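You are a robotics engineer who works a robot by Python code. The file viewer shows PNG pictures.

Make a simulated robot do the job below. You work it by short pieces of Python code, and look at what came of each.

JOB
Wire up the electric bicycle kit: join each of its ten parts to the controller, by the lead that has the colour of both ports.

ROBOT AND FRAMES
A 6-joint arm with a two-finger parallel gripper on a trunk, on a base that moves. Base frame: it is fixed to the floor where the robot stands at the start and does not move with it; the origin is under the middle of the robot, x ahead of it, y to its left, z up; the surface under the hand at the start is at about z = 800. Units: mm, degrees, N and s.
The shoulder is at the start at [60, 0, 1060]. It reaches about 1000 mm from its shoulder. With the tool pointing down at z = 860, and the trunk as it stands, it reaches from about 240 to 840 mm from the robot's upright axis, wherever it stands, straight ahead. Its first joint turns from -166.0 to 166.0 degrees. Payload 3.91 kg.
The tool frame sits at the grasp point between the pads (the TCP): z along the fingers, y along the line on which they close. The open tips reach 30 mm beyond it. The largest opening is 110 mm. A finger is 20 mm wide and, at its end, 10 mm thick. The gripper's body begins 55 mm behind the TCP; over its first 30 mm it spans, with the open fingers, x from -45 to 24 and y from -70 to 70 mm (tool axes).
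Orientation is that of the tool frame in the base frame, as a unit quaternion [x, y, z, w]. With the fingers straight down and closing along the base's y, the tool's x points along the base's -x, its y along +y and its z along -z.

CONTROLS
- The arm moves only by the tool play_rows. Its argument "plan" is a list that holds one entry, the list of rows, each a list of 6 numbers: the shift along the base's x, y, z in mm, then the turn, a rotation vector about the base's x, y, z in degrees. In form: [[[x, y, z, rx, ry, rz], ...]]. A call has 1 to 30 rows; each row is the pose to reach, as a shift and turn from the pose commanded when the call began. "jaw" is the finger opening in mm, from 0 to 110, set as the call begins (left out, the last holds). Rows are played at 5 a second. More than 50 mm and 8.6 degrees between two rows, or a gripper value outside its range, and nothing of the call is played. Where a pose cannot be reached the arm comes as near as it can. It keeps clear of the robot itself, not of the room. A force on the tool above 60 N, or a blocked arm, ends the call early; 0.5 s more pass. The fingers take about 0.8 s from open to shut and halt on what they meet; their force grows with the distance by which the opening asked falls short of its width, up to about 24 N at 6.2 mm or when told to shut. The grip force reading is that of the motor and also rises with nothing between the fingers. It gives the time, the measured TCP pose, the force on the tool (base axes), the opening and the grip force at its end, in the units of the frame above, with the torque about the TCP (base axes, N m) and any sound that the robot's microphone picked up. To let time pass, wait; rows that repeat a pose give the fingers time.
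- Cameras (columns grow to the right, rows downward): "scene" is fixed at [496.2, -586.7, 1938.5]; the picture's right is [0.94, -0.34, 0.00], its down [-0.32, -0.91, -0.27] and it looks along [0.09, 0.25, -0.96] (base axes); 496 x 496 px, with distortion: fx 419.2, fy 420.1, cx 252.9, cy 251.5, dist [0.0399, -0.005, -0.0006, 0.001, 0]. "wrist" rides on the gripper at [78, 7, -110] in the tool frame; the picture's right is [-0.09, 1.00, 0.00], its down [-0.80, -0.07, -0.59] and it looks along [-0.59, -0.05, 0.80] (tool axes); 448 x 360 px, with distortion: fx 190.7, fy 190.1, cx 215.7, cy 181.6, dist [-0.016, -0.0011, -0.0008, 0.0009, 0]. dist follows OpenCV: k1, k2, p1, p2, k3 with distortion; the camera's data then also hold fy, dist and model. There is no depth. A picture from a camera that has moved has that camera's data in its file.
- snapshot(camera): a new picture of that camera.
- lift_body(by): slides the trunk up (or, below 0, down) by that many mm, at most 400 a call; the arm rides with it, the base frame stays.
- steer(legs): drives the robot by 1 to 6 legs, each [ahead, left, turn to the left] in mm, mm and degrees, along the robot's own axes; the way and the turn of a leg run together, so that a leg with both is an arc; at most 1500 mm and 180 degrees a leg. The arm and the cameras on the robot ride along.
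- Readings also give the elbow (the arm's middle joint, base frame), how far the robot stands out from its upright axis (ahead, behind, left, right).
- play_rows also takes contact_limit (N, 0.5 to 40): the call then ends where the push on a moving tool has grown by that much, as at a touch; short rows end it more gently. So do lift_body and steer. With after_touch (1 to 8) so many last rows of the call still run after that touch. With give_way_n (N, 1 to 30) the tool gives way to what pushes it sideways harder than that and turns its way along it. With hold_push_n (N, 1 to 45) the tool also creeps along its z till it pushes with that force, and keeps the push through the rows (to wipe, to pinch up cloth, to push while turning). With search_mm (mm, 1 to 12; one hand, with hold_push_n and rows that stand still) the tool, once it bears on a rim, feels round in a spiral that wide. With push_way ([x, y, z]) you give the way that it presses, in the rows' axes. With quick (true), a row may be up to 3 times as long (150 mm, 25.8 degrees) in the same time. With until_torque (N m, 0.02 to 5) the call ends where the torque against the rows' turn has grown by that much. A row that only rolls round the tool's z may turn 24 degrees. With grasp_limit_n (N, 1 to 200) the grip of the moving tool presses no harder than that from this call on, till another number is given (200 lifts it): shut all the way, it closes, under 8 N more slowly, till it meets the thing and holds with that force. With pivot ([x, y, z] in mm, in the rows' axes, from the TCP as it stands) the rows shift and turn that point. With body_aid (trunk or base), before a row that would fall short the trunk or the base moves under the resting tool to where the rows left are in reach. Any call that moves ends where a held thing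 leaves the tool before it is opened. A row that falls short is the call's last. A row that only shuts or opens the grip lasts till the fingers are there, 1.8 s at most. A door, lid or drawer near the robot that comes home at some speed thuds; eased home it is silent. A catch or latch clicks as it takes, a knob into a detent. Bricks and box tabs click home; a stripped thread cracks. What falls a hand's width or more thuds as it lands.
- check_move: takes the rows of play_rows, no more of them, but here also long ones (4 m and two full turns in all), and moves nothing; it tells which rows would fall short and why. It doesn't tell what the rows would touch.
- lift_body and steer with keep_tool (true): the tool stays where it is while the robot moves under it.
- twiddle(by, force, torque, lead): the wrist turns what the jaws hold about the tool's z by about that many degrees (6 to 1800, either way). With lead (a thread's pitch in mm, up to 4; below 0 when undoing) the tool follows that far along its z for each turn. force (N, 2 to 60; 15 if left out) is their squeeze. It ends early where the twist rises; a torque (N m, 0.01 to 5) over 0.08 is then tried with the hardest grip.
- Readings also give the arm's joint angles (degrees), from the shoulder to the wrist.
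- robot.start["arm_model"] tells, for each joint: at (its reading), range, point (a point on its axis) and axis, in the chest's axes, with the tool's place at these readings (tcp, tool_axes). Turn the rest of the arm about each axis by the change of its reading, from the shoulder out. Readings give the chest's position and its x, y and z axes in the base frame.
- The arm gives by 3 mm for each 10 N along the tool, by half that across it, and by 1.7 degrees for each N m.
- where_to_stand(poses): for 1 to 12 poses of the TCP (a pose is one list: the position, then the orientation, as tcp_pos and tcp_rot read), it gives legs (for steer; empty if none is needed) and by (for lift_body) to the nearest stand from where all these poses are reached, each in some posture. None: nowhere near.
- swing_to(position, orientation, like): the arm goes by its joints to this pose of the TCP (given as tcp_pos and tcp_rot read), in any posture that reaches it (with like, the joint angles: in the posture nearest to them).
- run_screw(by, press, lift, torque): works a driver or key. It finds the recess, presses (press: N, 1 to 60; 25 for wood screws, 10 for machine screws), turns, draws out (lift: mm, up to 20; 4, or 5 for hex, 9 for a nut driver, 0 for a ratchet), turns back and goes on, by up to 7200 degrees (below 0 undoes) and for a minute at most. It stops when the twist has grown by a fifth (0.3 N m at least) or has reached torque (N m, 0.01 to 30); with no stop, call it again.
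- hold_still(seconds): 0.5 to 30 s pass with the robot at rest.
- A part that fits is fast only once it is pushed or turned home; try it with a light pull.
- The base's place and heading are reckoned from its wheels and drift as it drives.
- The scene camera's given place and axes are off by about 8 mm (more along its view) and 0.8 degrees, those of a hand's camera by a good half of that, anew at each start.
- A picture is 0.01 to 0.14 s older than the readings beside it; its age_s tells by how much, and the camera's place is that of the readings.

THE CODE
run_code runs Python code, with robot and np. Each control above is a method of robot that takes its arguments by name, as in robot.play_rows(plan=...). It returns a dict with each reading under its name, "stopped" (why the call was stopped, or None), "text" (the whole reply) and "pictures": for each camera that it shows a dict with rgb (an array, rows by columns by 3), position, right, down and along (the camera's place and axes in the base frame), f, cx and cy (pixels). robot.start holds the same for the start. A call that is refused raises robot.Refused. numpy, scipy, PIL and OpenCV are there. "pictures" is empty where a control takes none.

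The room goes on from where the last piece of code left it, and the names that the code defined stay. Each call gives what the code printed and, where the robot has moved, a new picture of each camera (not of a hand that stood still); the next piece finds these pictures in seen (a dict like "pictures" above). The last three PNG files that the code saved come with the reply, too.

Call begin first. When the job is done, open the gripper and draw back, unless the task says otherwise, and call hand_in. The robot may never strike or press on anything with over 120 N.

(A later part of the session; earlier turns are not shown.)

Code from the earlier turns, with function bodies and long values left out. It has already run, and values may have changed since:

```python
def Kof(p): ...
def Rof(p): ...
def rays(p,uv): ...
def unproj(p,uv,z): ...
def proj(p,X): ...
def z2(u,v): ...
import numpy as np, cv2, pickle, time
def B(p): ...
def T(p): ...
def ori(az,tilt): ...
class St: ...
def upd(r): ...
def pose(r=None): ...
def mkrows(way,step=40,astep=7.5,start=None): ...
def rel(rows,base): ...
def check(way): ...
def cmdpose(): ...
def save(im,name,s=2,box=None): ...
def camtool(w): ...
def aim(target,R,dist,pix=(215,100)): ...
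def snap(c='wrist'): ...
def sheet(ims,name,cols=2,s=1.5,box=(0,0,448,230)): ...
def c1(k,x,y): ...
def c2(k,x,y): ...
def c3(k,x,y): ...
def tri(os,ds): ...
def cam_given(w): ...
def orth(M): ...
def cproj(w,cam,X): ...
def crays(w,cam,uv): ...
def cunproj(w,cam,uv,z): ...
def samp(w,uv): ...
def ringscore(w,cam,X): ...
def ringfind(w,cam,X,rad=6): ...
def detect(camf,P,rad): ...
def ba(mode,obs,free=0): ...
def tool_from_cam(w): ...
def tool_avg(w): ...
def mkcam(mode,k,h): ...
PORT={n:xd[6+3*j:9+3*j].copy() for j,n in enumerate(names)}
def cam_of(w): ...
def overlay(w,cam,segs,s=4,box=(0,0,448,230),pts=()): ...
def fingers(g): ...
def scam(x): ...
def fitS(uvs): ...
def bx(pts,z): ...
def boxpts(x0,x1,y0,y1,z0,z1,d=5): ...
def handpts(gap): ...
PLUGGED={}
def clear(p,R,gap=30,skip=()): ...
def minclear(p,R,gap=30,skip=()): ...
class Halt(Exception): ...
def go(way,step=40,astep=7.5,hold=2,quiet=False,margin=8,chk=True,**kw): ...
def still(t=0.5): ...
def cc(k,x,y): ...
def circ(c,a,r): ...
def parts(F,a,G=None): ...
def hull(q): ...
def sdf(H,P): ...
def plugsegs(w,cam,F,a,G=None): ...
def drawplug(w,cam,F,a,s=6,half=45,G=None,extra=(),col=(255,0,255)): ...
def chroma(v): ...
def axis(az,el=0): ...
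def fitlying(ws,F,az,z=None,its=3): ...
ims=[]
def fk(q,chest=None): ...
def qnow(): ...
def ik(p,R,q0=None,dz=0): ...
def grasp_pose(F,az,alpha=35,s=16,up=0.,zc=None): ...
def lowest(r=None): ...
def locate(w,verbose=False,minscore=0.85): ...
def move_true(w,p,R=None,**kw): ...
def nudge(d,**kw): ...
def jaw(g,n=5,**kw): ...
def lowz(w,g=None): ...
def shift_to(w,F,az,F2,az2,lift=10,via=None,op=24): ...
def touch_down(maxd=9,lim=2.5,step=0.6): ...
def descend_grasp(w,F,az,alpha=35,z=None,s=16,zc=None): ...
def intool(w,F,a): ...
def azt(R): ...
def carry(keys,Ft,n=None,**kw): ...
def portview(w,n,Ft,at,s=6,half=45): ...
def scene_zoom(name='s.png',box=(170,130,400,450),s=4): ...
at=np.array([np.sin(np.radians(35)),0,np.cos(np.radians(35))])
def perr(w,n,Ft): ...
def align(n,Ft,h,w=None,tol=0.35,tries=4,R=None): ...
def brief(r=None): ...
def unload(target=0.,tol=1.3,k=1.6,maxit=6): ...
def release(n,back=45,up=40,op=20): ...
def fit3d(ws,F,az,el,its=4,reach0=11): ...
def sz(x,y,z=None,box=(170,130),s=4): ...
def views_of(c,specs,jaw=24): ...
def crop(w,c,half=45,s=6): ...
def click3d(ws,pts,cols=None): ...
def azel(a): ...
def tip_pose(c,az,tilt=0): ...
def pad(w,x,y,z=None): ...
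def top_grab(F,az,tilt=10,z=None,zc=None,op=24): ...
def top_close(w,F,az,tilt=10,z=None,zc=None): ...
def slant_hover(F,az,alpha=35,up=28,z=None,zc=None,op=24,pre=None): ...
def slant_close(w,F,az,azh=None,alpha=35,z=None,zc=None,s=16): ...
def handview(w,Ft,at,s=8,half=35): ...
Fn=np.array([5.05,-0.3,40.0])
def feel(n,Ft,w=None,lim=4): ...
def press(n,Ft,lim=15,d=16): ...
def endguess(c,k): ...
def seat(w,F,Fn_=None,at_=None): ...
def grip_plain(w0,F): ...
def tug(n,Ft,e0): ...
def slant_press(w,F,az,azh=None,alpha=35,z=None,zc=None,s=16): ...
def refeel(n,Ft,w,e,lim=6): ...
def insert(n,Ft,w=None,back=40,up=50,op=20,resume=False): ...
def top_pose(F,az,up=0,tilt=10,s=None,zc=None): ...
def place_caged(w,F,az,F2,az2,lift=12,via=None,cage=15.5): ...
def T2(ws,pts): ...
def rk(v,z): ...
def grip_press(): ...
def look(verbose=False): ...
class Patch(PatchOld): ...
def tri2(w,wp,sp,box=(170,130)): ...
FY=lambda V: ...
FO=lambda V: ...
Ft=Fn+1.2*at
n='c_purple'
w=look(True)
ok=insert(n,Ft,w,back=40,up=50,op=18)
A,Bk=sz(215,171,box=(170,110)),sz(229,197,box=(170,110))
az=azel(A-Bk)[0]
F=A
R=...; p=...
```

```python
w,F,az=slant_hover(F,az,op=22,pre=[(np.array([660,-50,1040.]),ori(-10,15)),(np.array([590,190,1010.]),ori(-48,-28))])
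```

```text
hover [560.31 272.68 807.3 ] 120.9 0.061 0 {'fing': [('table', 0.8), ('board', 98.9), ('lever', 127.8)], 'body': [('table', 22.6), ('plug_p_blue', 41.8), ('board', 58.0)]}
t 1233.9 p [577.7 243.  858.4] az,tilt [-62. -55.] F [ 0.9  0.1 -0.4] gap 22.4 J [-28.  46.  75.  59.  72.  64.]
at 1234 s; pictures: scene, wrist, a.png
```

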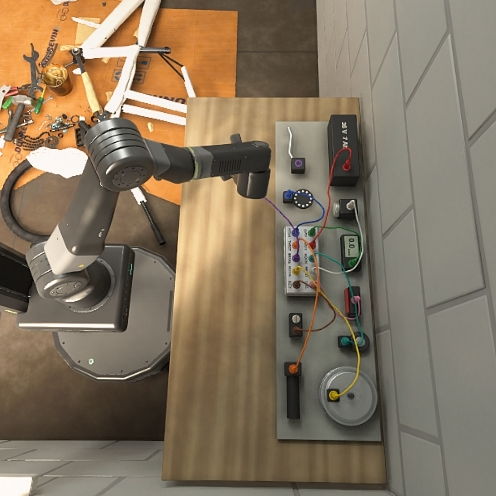

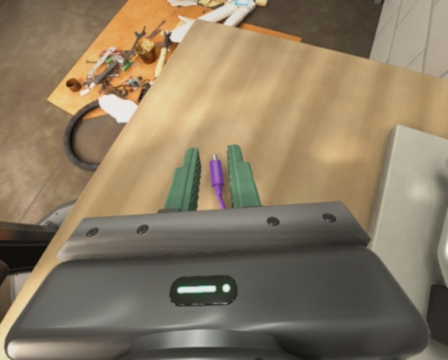

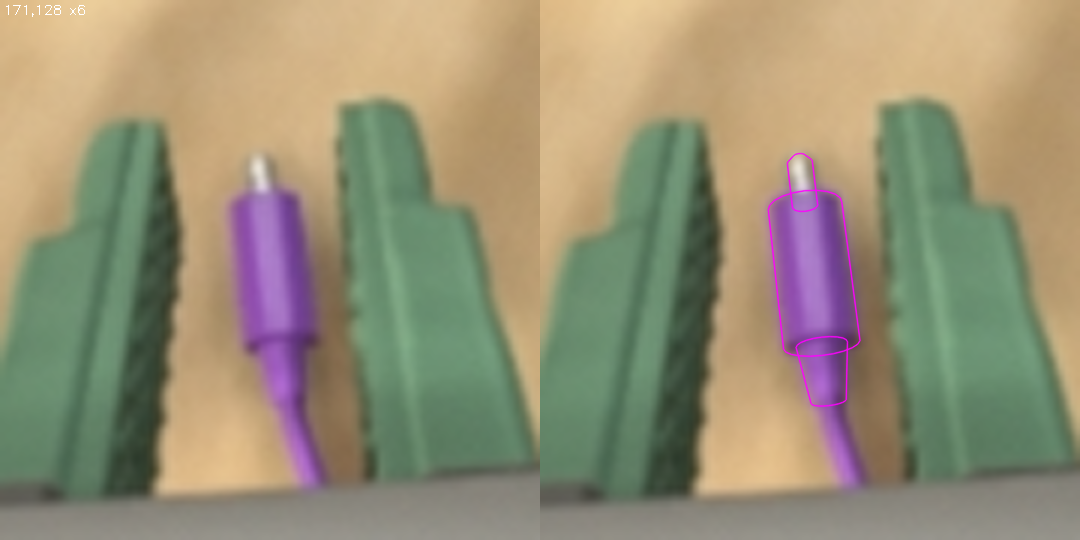

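```python
w0,F,az=slant_press(w,F,az)
ft,aa=intool(w0,F,axis(az))
if abs(ft[1])<2.2 and abs(ft[2]-41.5)<2.5 and 802.3<lowz(w0)<806:
    if lowz(w0)>803.8: nudge([0,0,803-lowz(w0)],margin=None,quiet=True)
    w1,w2=grip_press()
    save(np.vstack([handview(w0,Fn,at,6,35),handview(w1,Fn,at,6,35),handview(w2,Fn,at,6,35)]),'a.png',1); brief()
else: save(handview(w0,Fn,at,6,35),'a.png',1)
```

```text
{'fing': [('table', 0.8), ('board', 98.1), ('lever', 126.9)], 'body': [('table', 22.6), ('plug_p_blue', 41.8), ('board', 58.0)]}
pre [560.53 272.75 807.3 ] 121.2 0.076 corr [-1.2  0.4 -6.1] 0
low 801.49 F [560.33 272.76 807.3 ] 121.2 0 in tool (array([ 3.76, -1.22, 39.63]), array([ 0.57, -0.  ,  0.82])) force [0.3, 0.1, 0.8]
at 1237 s; pictures: scene, wrist, a.png
```

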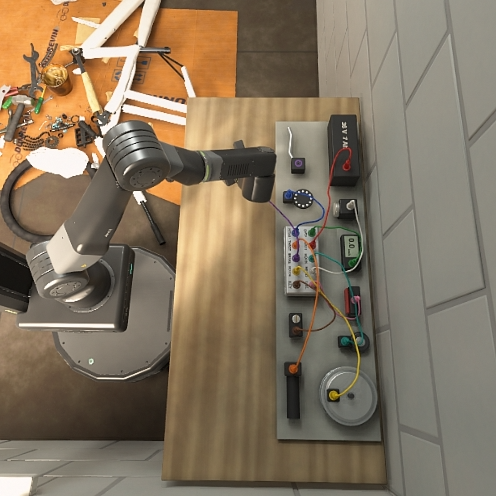

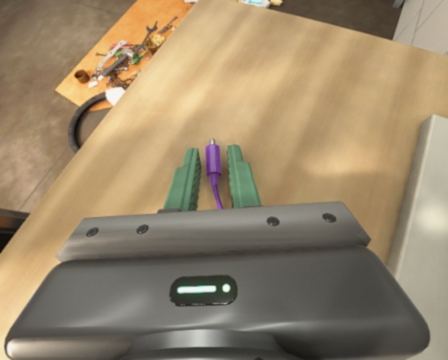

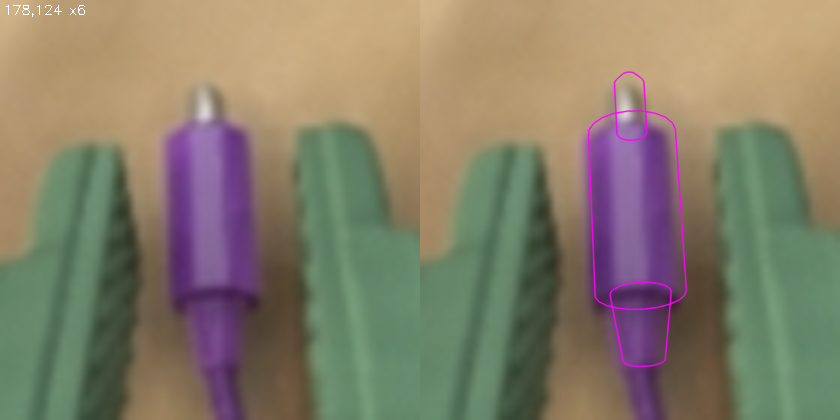

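```python
nudge([0,0,1.6],margin=None,quiet=True); w0=look(); print(lowz(w0))
w1,w2=grip_press()
save(np.vstack([handview(w1,Fn,at,6,35),handview(w2,Fn,at,6,35)]),'a.png',1); brief()
```

```text
802.6391271604026
light gap 12.4 hit True 800.3
t 1244.5 p [579.7 242.7 826.3] az,tilt [-59. -55.] F [-1.7 -1.1  3.6] gap 11.4 J [-28.  51.  73.  58.  74.  59.]  
low 800.8 0
t 1245.9 p [578.5 243.3 850.9] az,tilt [-59. -55.] F [0.1 0.4 0.6] gap 11.4 J [-28.  48.  73.  58.  75.  62.]
at 1246 s; pictures: scene, wrist, a.png
```

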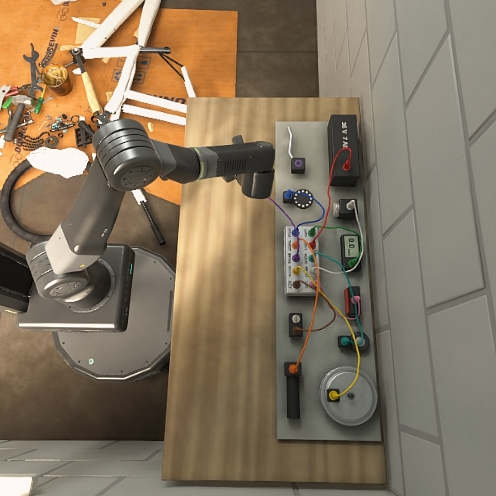

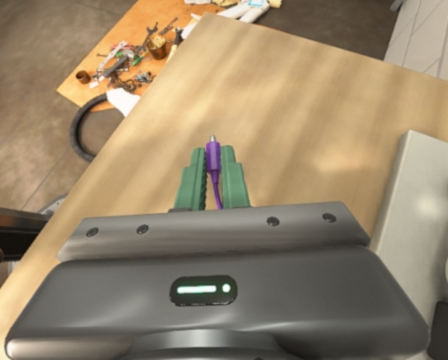

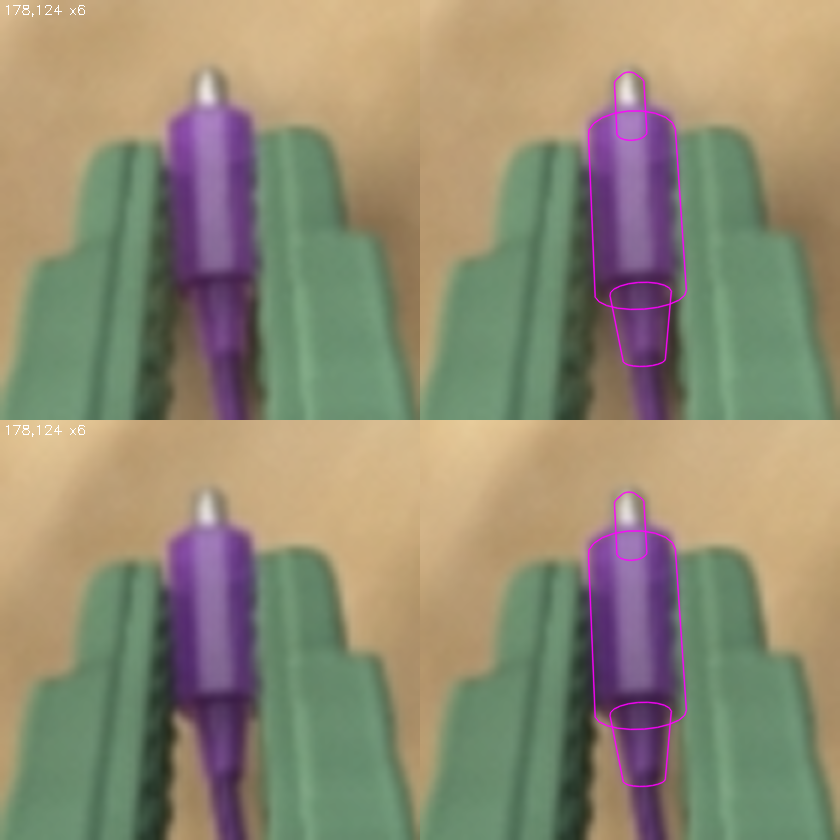

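```python
Ft=Fn+1.2*at; n='p_purple'
carry([((575,255,880),-58,-40),((670,215,980),-35,5),((790,210,990),-12,30),((783,222,930),-10,35),(PORT[n]+[0,0,22],-10,35)],Ft,step=16,margin=4)
w=look(True); save(portview(w,n,Ft,at),'a.png',1); scene_zoom('s.png',box=(170,110,400,430),s=3)
```

```text
t 1252.9 p [765.  226.  899.6] az,tilt [-10.  35.] F [ 0.  -0.6  0.1] gap 11.4 J [-42.  48.  70. -39.  46.  76.]  
rings ['p_purple'] (array([ 0.06,  0.53, -0.06,  0.02,  0.  ,  0.03]), np.float64(0.02))
at 1253 s; pictures: scene, wrist, a.png, s.png
```

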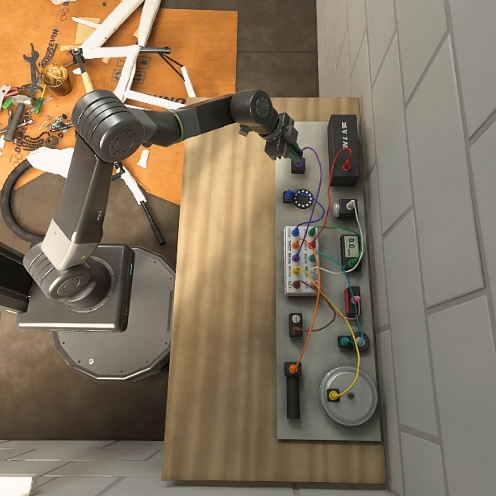

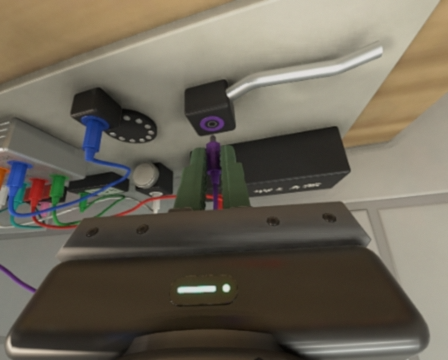

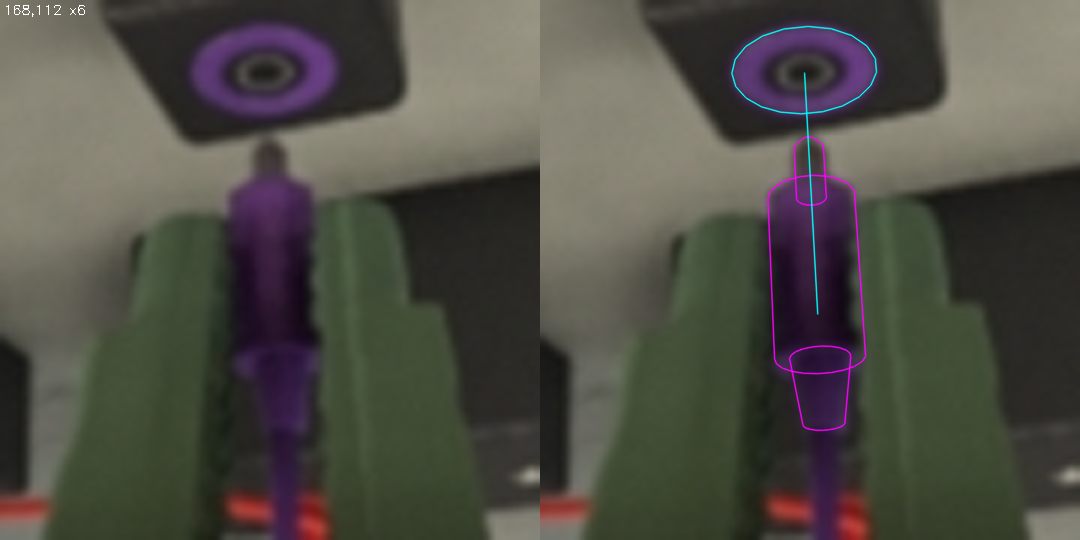

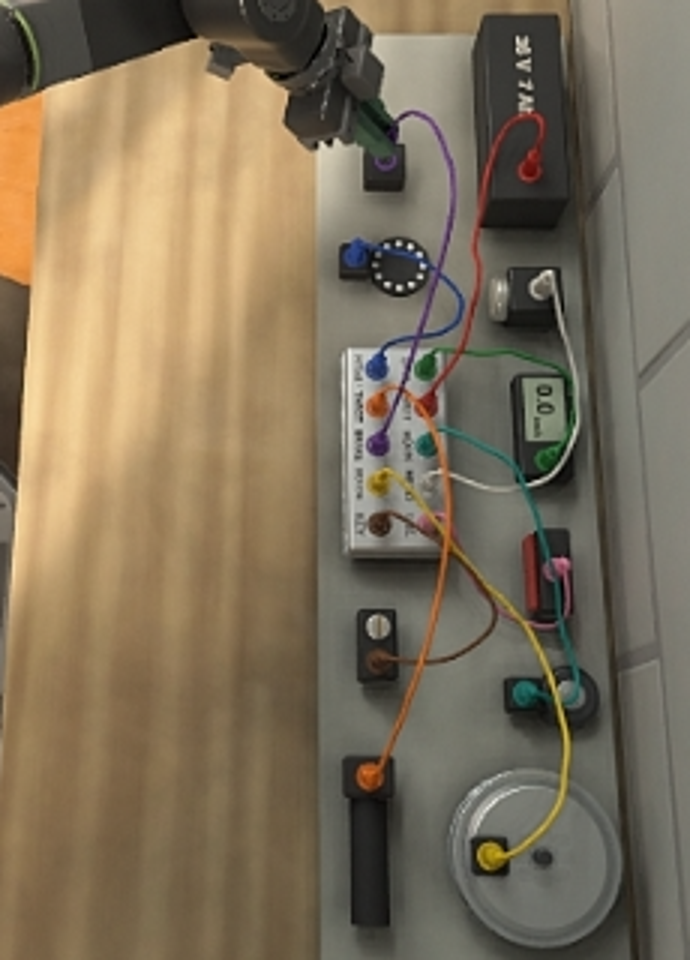

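```python
ok=insert(n,Ft,w,back=40,up=50,op=20); print(ok)
scene_zoom('s.png',box=(170,110,400,430),s=3)
```

```text
aligned [-0.58 -0.62 12.28] 0 rings
t 1259.3 p [764.  226.6 886.9] az,tilt [-10.  35.] F [ 0.2 -0.5  0. ] gap 11.4 J [-43.  49.  71. -40.  45.  78.] STOP 
felt [ 0.21 -0.7   7.59] 0
t 1263.0 p [764.2 226.4 877.8] az,tilt [-10.  36.] F [ 1.6 -1.5 14.5] gap 11.4 J [-43.  50.  71. -42.  44.  80.]  snap
pressed [ 0.38 -0.47 -0.16] 0 snap
pull stop True F [-0.9 -0.2 -0.4] rose by 0.01 
t 1271.3 p [740.3 229.7 960.1] az,tilt [-10.  35.] F [0.  0.8 0.5] gap 20.5 J [-44.  43.  69. -36.  52.  73.]  
p_purple OK
True
at 1271 s; pictures: scene, wrist, a.png, s.png
```

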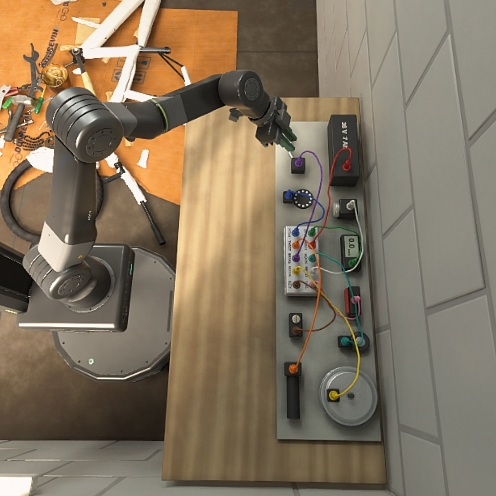

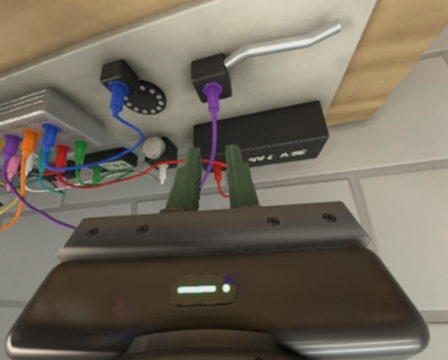

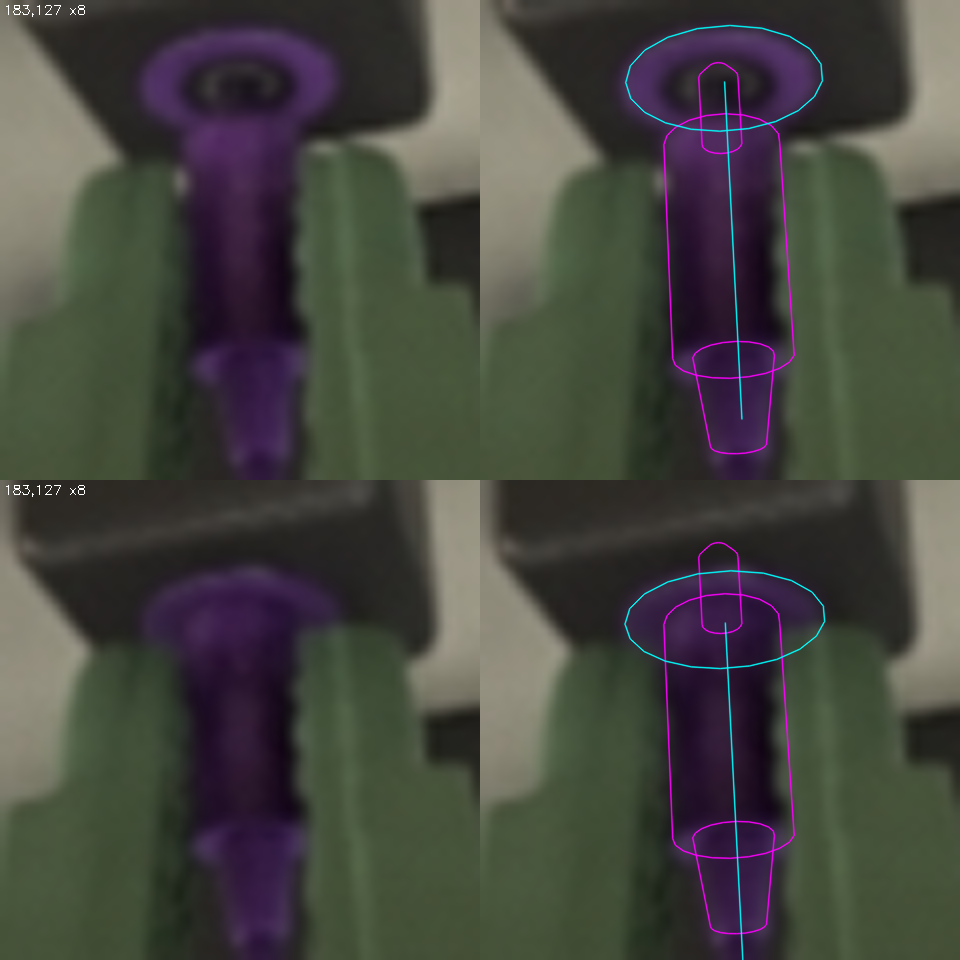

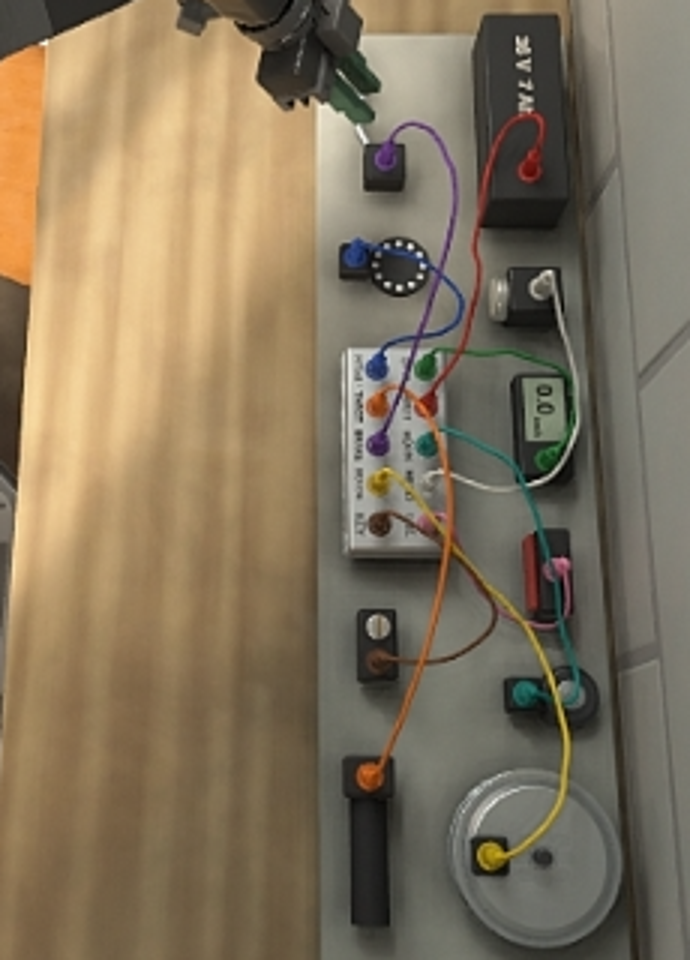

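```python
print(sorted(PLUGGED),len(PLUGGED)); print({k:v.round(0).tolist() for k,v in PORT.items()})
VW=[]
go([(np.array([695,230,965.]),ori(0,45))],jaw=0,quiet=True)
for v in (250,140,40,-30,-100,-170,-280,-380):
    go([(np.array([700,v,945.]),ori(0,48))],quiet=True,step=20); VW.append(look())
brief()
save(np.vstack([np.hstack([cv2.resize(w['rgb'][:215],None,fx=1.6,fy=1.6,interpolation=cv2.INTER_CUBIC)[::-1,::-1] for w in VW[i:i+2]]) for i in range(0,8,2)]),'a.png',1)
```

```text
['c_blue', 'c_brown', 'c_green', 'c_orange', 'c_pink', 'c_purple', 'c_red', 'c_teal', 'c_white', 'c_yellow', 'p_blue', 'p_brown', 'p_green', 'p_orange', 'p_pink', 'p_purple', 'p_red', 'p_teal', 'p_white', 'p_yellow'] 20
{'c_green': [814.0, 5.0, 853.0], 'c_pink': [815.0, -139.0, 853.0], 'c_blue': [770.0, 5.0, 852.0], 'c_brown': [771.0, -139.0, 853.0], 'p_green': [923.0, -75.0, 841.0], 'p_pink': [924.0, -176.0, 849.0], 'p_teal': [894.0, -281.0, 839.0], 'p_yellow': [855.0, -411.0, 864.0], 'p_orange': [760.0, -352.0, 853.0], 'p_brown': [769.0, -257.0, 845.0], 'p_white': [922.0, 84.0, 858.0], 'p_red': [912.0, 194.0, 877.0], 'p_purple': [782.0, 223.0, 842.0], 'p_blue': [752.0, 123.0, 838.0], 'c_red': [814.0, -31.0, 853.0], 'c_teal': [814.0, -67.0, 853.0], 'c_white': [815.0, -103.0, 853.0], 'c_orange': [770.0, -31.0, 853.0], 'c_purple': [771.0, -67.0, 853.0], 'c_yellow': [771.0, -103.0, 853.0]}
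Traceback (most recent call last):
  File "code150", line 5, in <module>
    go([(np.array([700,v,945.]),ori(0,48))],quiet=True,step=20); VW.append(look())
    ~~^^^^^^^^^^^^^^^^^^^^^^^^^^^^^^^^^^^^^^^^^^^^^^^^^^^^^^^^^
Halt: would fall short: row 3, 4 (row 3: the arm can't take that pose from this posture; short by 13.0 mm and 0.0 degrees; the last pose is in reach with the trunk moved by -50.0 mm; with body_aid the robot looks for a place from which the rows are in reach)
at 1278 s; pictures: scene, wrist
```

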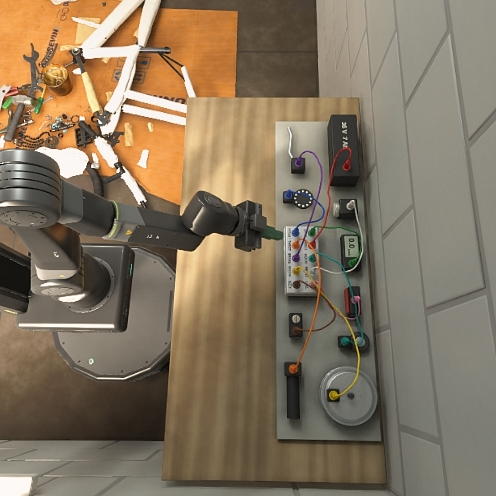

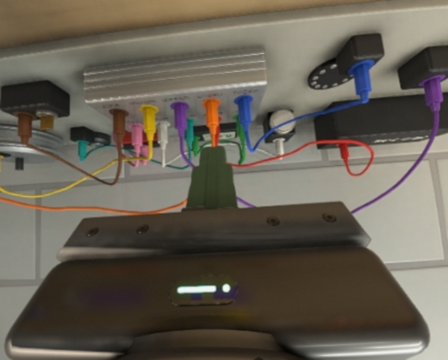

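```python
for v in (-30,-85,-160,-270,-380):
    go([(np.array([700,v,965.]),ori(0,35))],quiet=True,step=20); VW.append(look())
brief()
ims=[cv2.resize(w['rgb'][:215],None,fx=1.6,fy=1.6,interpolation=cv2.INTER_CUBIC)[::-1,::-1] for w in VW]
ims=ims[:4]+ims[5:]
save(np.vstack([np.hstack(ims[i:i+2]) for i in range(0,8,2)]),'a.png',1)
```

```text
Traceback (most recent call last):
  File "code151", line 2, in <module>
    go([(np.array([700,v,965.]),ori(0,35))],quiet=True,step=20); VW.append(look())
    ~~^^^^^^^^^^^^^^^^^^^^^^^^^^^^^^^^^^^^^^^^^^^^^^^^^^^^^^^^^
Halt: would fall short: row 1, 2 (row 1: the arm can't take that pose from this posture; short by 9.0 mm and 5.0 degrees; another posture of the arm reaches the last pose; with body_aid the robot looks for a place from which the rows are in reach)
at 1278 s; pictures: scene, wrist
```

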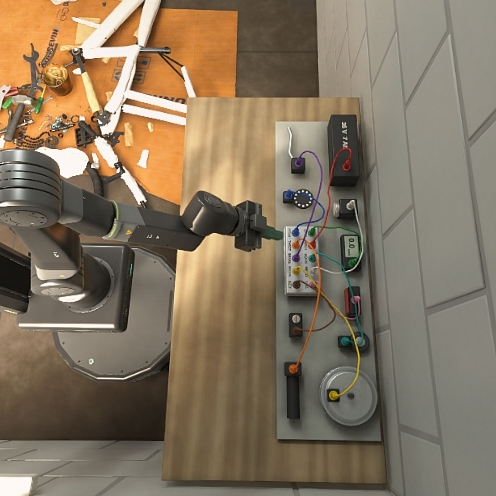

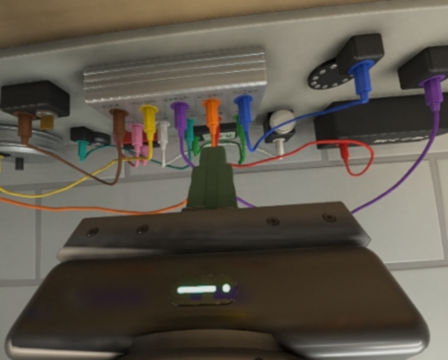

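```python
brief()
q=qnow()
for v,z,t in [(-30,945,48),(0,945,48),(40,945,48),(40,965,42),(40,975,35),(-30,975,35),(-100,975,35)]:
    q,e=ik(np.array([700,v,z]),ori(0,t),q); print(v,z,t,q.round(0),round(e,2))
```

```text
t 1278.4 p [701.7 -29.5 943.7] az,tilt [-0. 48.] F [0.1 0.8 0.4] gap 0.0 J [  -9.   25.  111. -118.    8.  124.]  
-30 945 48 [ -10.   24.  112. -116.    8.  123.] 0.0
0 945 48 [ -16.   25.  111. -105.   12.  115.] 0.0
40 945 48 [-23.  27. 109. -94.  17. 110.] 0.0
40 965 42 [-28.  25. 102. -53.  23.  72.] 0.0
40 975 35 [-29.  25.  95. -30.  33.  50.] 0.0
-30 975 35 [-21.  22.  97. -24.  30.  38.] 0.0
-100 975 35 [-12.  21.  97. -14.  28.  22.] 0.0
at 1278 s; pictures: none, as the robot has not moved
```

```python
go([(np.array([700,50,945.]),ori(0,48)),(np.array([700,50,955.]),ori(0,45)),(np.array([700,50,965.]),ori(0,41)),(np.array([700,40,970.]),ori(0,35))],quiet=True,step=12)
for v in (-30,-85,-160,-270,-380):
    go([(np.array([700,v,965.]),ori(0,35))],quiet=True,step=20); VW.append(look())
brief()
ims=[cv2.resize(w['rgb'][:215],None,fx=1.6,fy=1.6,interpolation=cv2.INTER_CUBIC)[::-1,::-1] for w in VW]
ims=ims[:4]+ims[5:]
save(np.vstack([np.hstack(ims[i:i+2]) for i in range(0,8,2)]),'a.png',1)
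```

```text
t 1288.4 p [ 701.  -378.4  964. ] az,tilt [-0. 35.] F [-0.3  0.9  0.2] gap 0.0 J [ 24.  29.  80.  21.  40. -37.]
at 1288 s; pictures: scene, wrist, a.png
```

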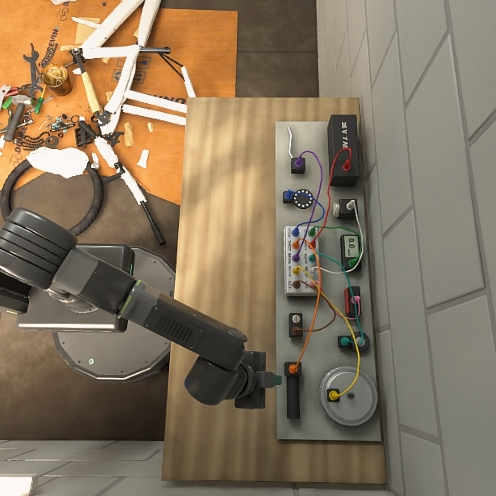

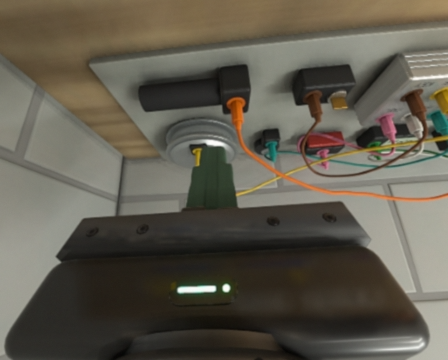

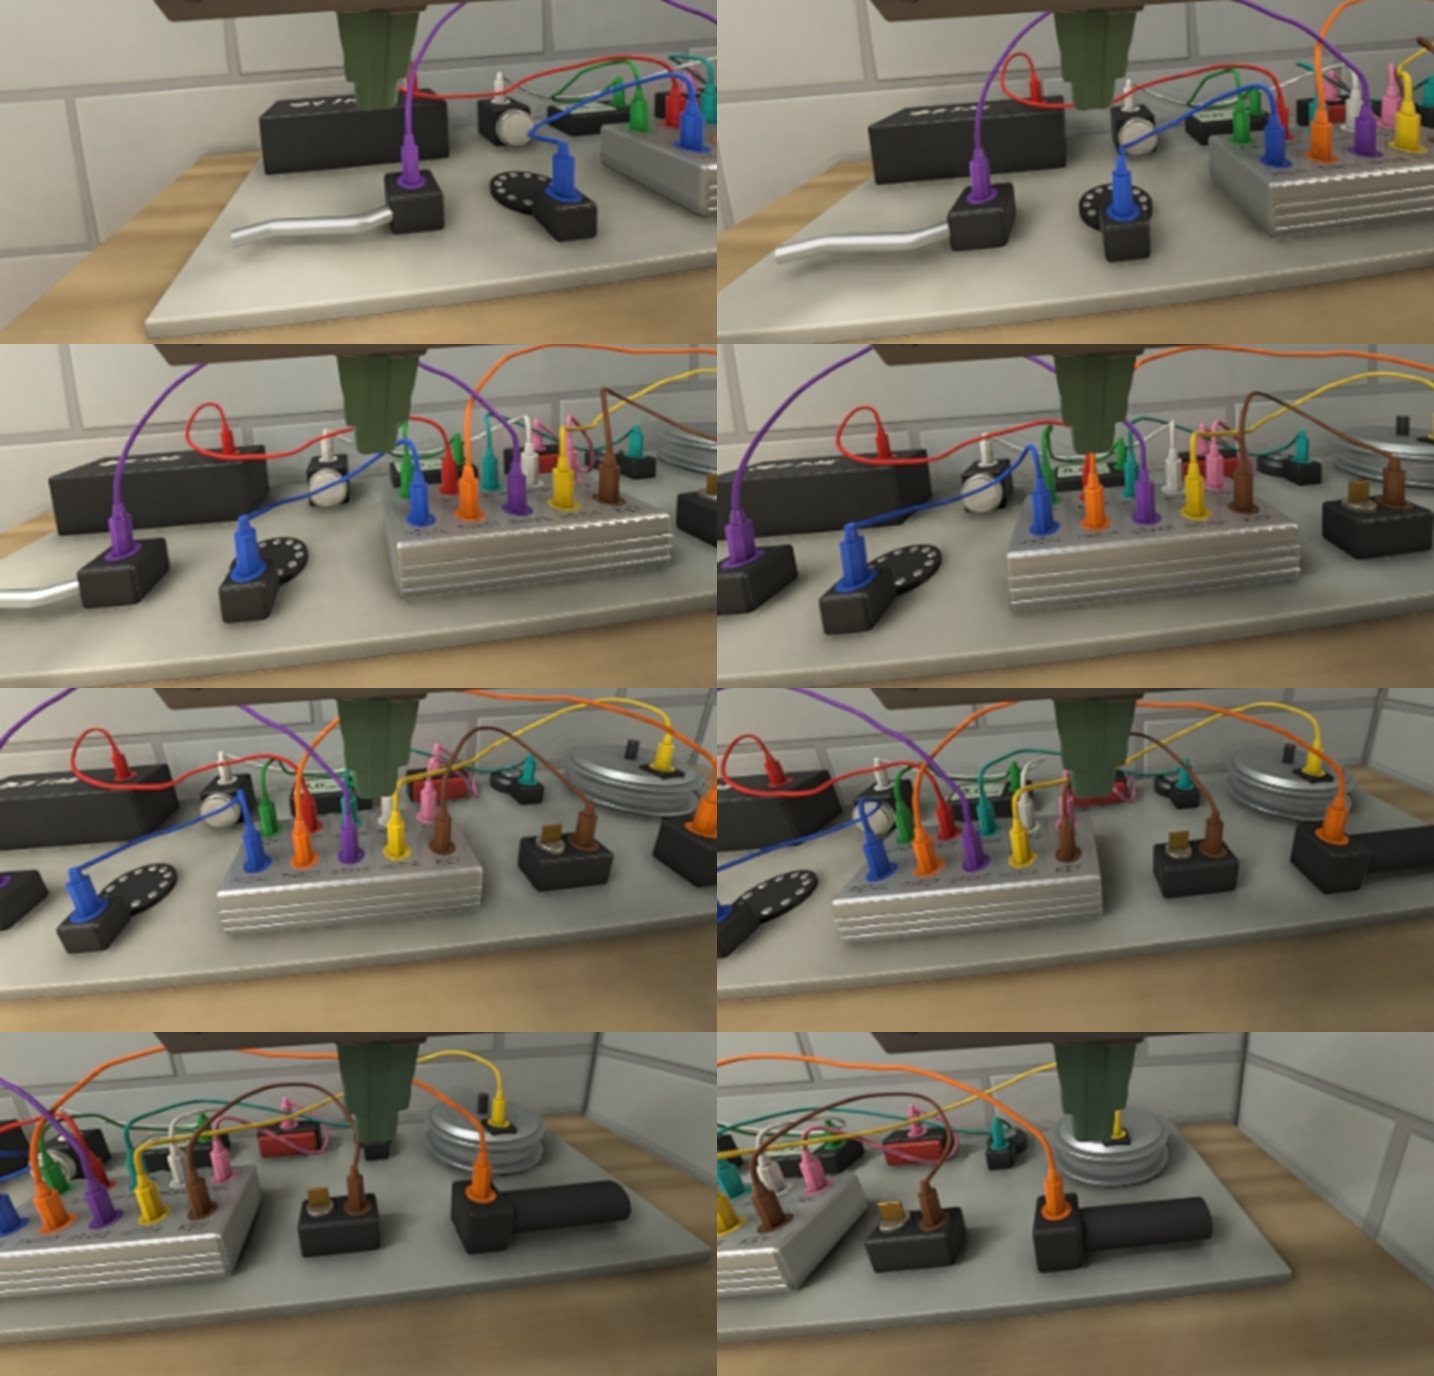

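```python
pick=dict(p_purple=1,p_blue=1,p_red=2,p_white=2,p_green=0,p_pink=7,p_teal=8,p_yellow=7,p_orange=8,p_brown=7,
 c_blue=3,c_orange=2,c_purple=3,c_yellow=3,c_brown=3,c_green=0,c_red=2,c_teal=2,c_white=3,c_pink=3)
pick['p_pink']=7; pick['p_teal']=8; pick['p_yellow']=6; pick['p_orange']=7; pick['p_brown']=6
print(len(VW))
tiles=[]
for n,i in pick.items():
    i=i+1 if i>=4 else i
    i=min(i,len(VW)-1); w=VW[i]; P=PORT[n]
    ex=[(np.vstack([circ(P,np.array([0,0,1.]),11.)]*2)[:21],(0,255,255))]
    im=drawplug(w,w['cam'],P,np.array([0,0,-1.]),4,26,extra=ex,col=(255,255,0) if 'yellow' not in n else (255,0,255))
    h=im.shape[0]; im=np.hstack([im[:,:h][::-1,::-1],im[:,h:][::-1,::-1]]).copy()
    cv2.putText(im,n,(3,14),0,.5,(255,255,255),1); tiles.append(im)
tiles.append(np.zeros_like(tiles[0]))
save(np.vstack([np.hstack(tiles[i:i+3]) for i in range(0,21,3)]),'a.png',1)
```

```text
9
at 1288 s; pictures: a.png
```

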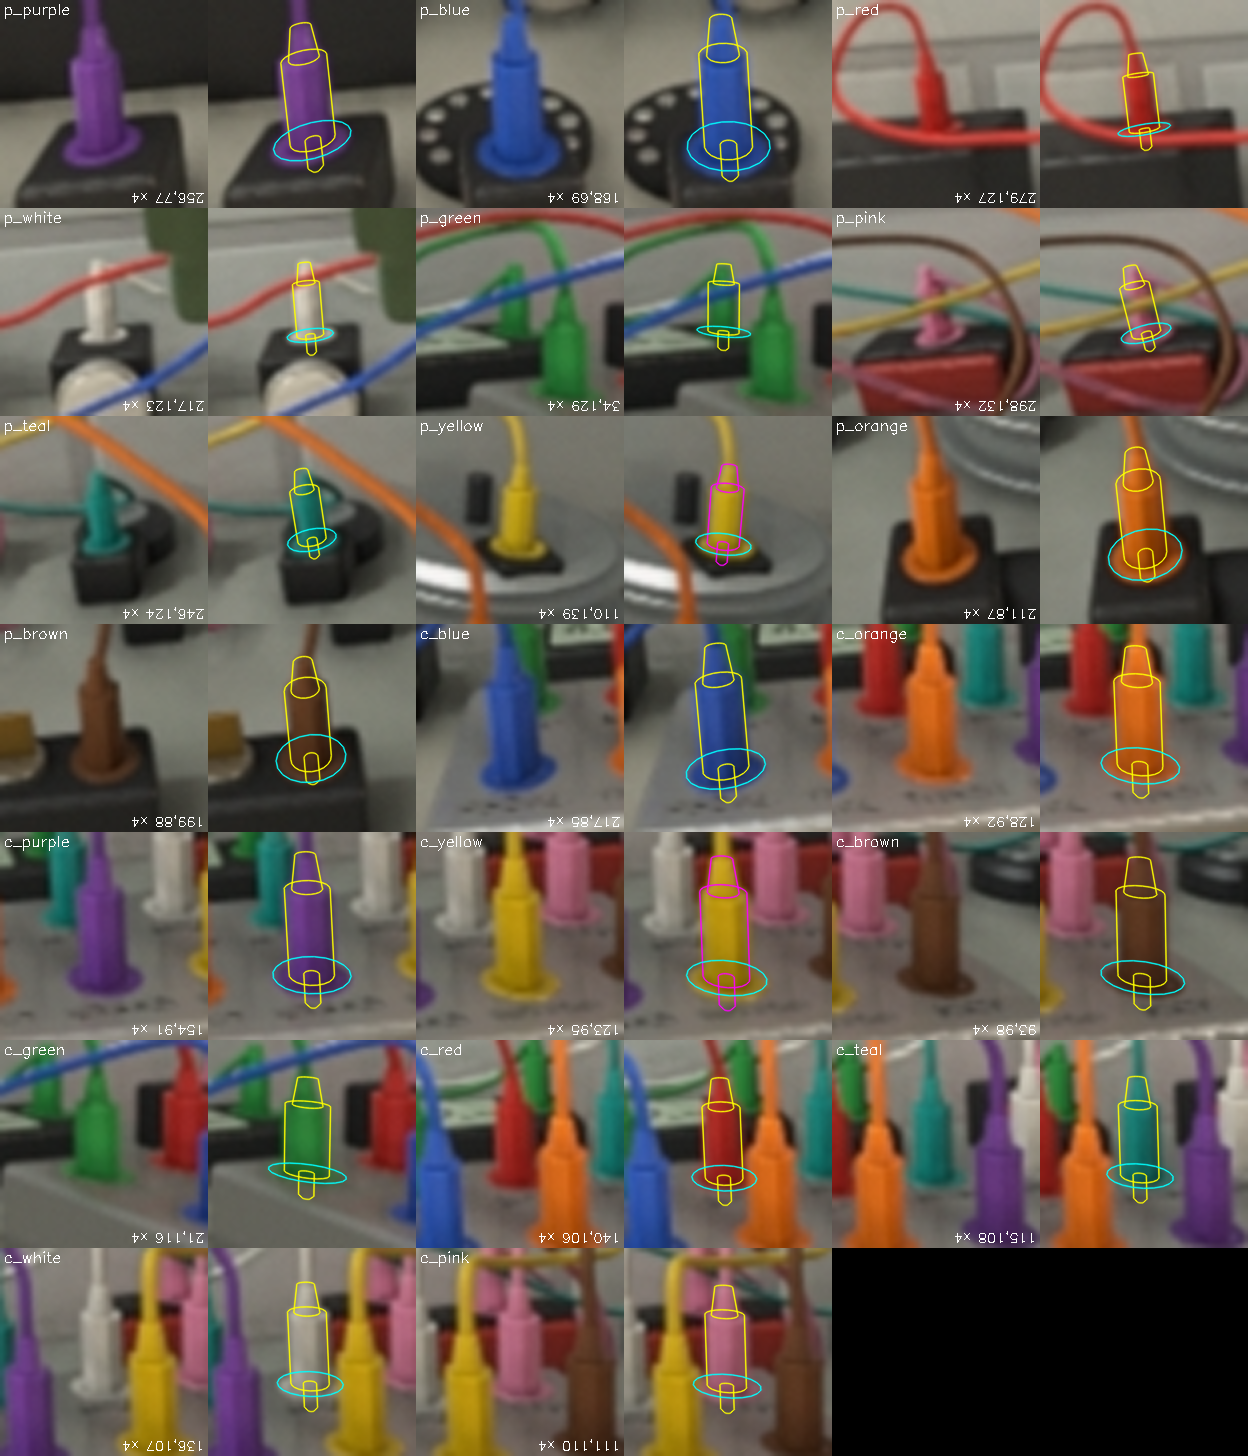

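```python
go([(np.array([620,-340,1030.]),ori(0,20)),(np.array([500,-250,1080.]),ori(0,5))],step=20)
jaw(90,6); still(3); brief()
sc=scene_zoom('s.png',box=(170,100,400,460),s=4)
```

```text
t 1292.6 p [ 499.  -250.1 1081. ] az,tilt [0. 5.] F [ 0.7 -0.3 -0.1] gap 0.0 J [ 11.   3.  90.   1.  82. -11.]  
t 1297.7 p [ 499.5 -250.3 1081. ] az,tilt [0. 5.] F [-1.8  0.2  0.2] gap 90.3 J [ 11.   3.  90.   1.  82. -12.]
at 1298 s; pictures: scene, wrist, s.png
```

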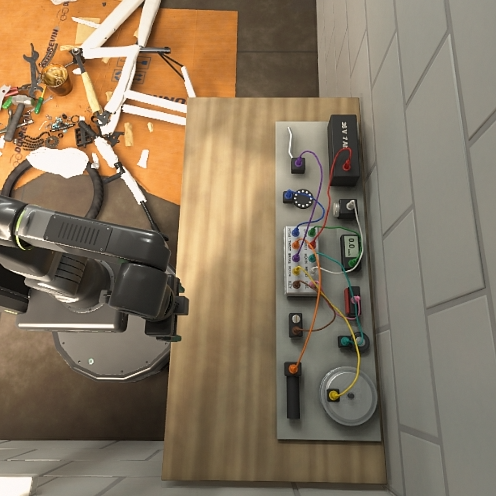

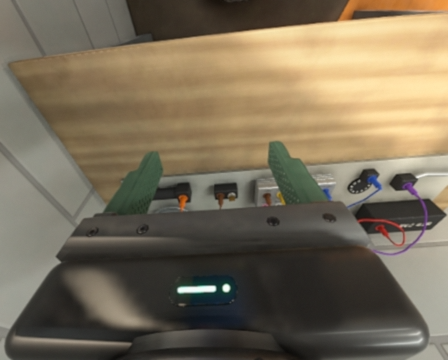

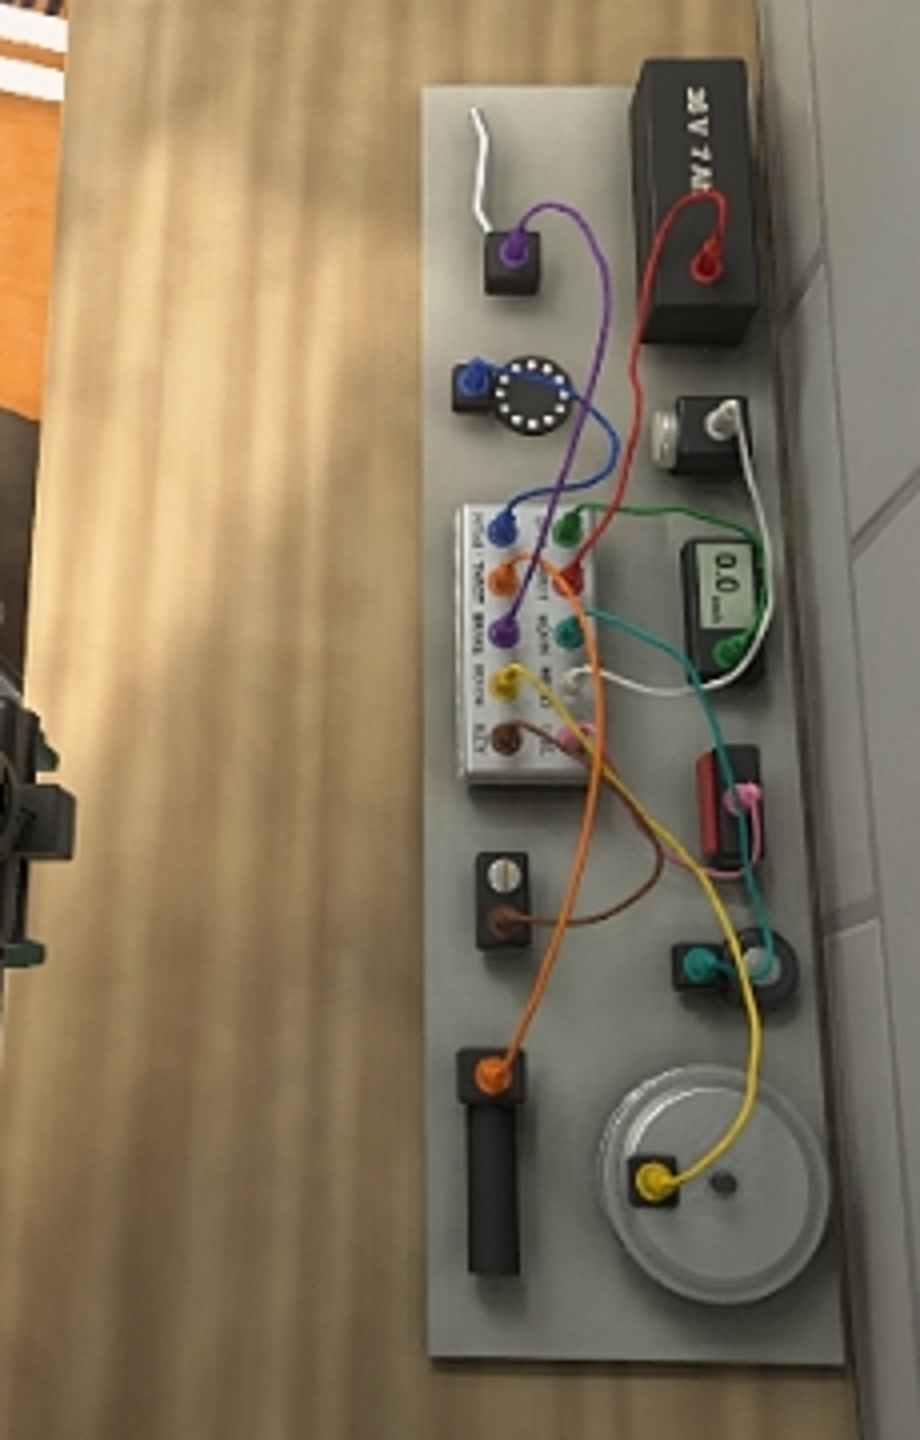

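Request:
hand_in()

```text
Handed in.
```

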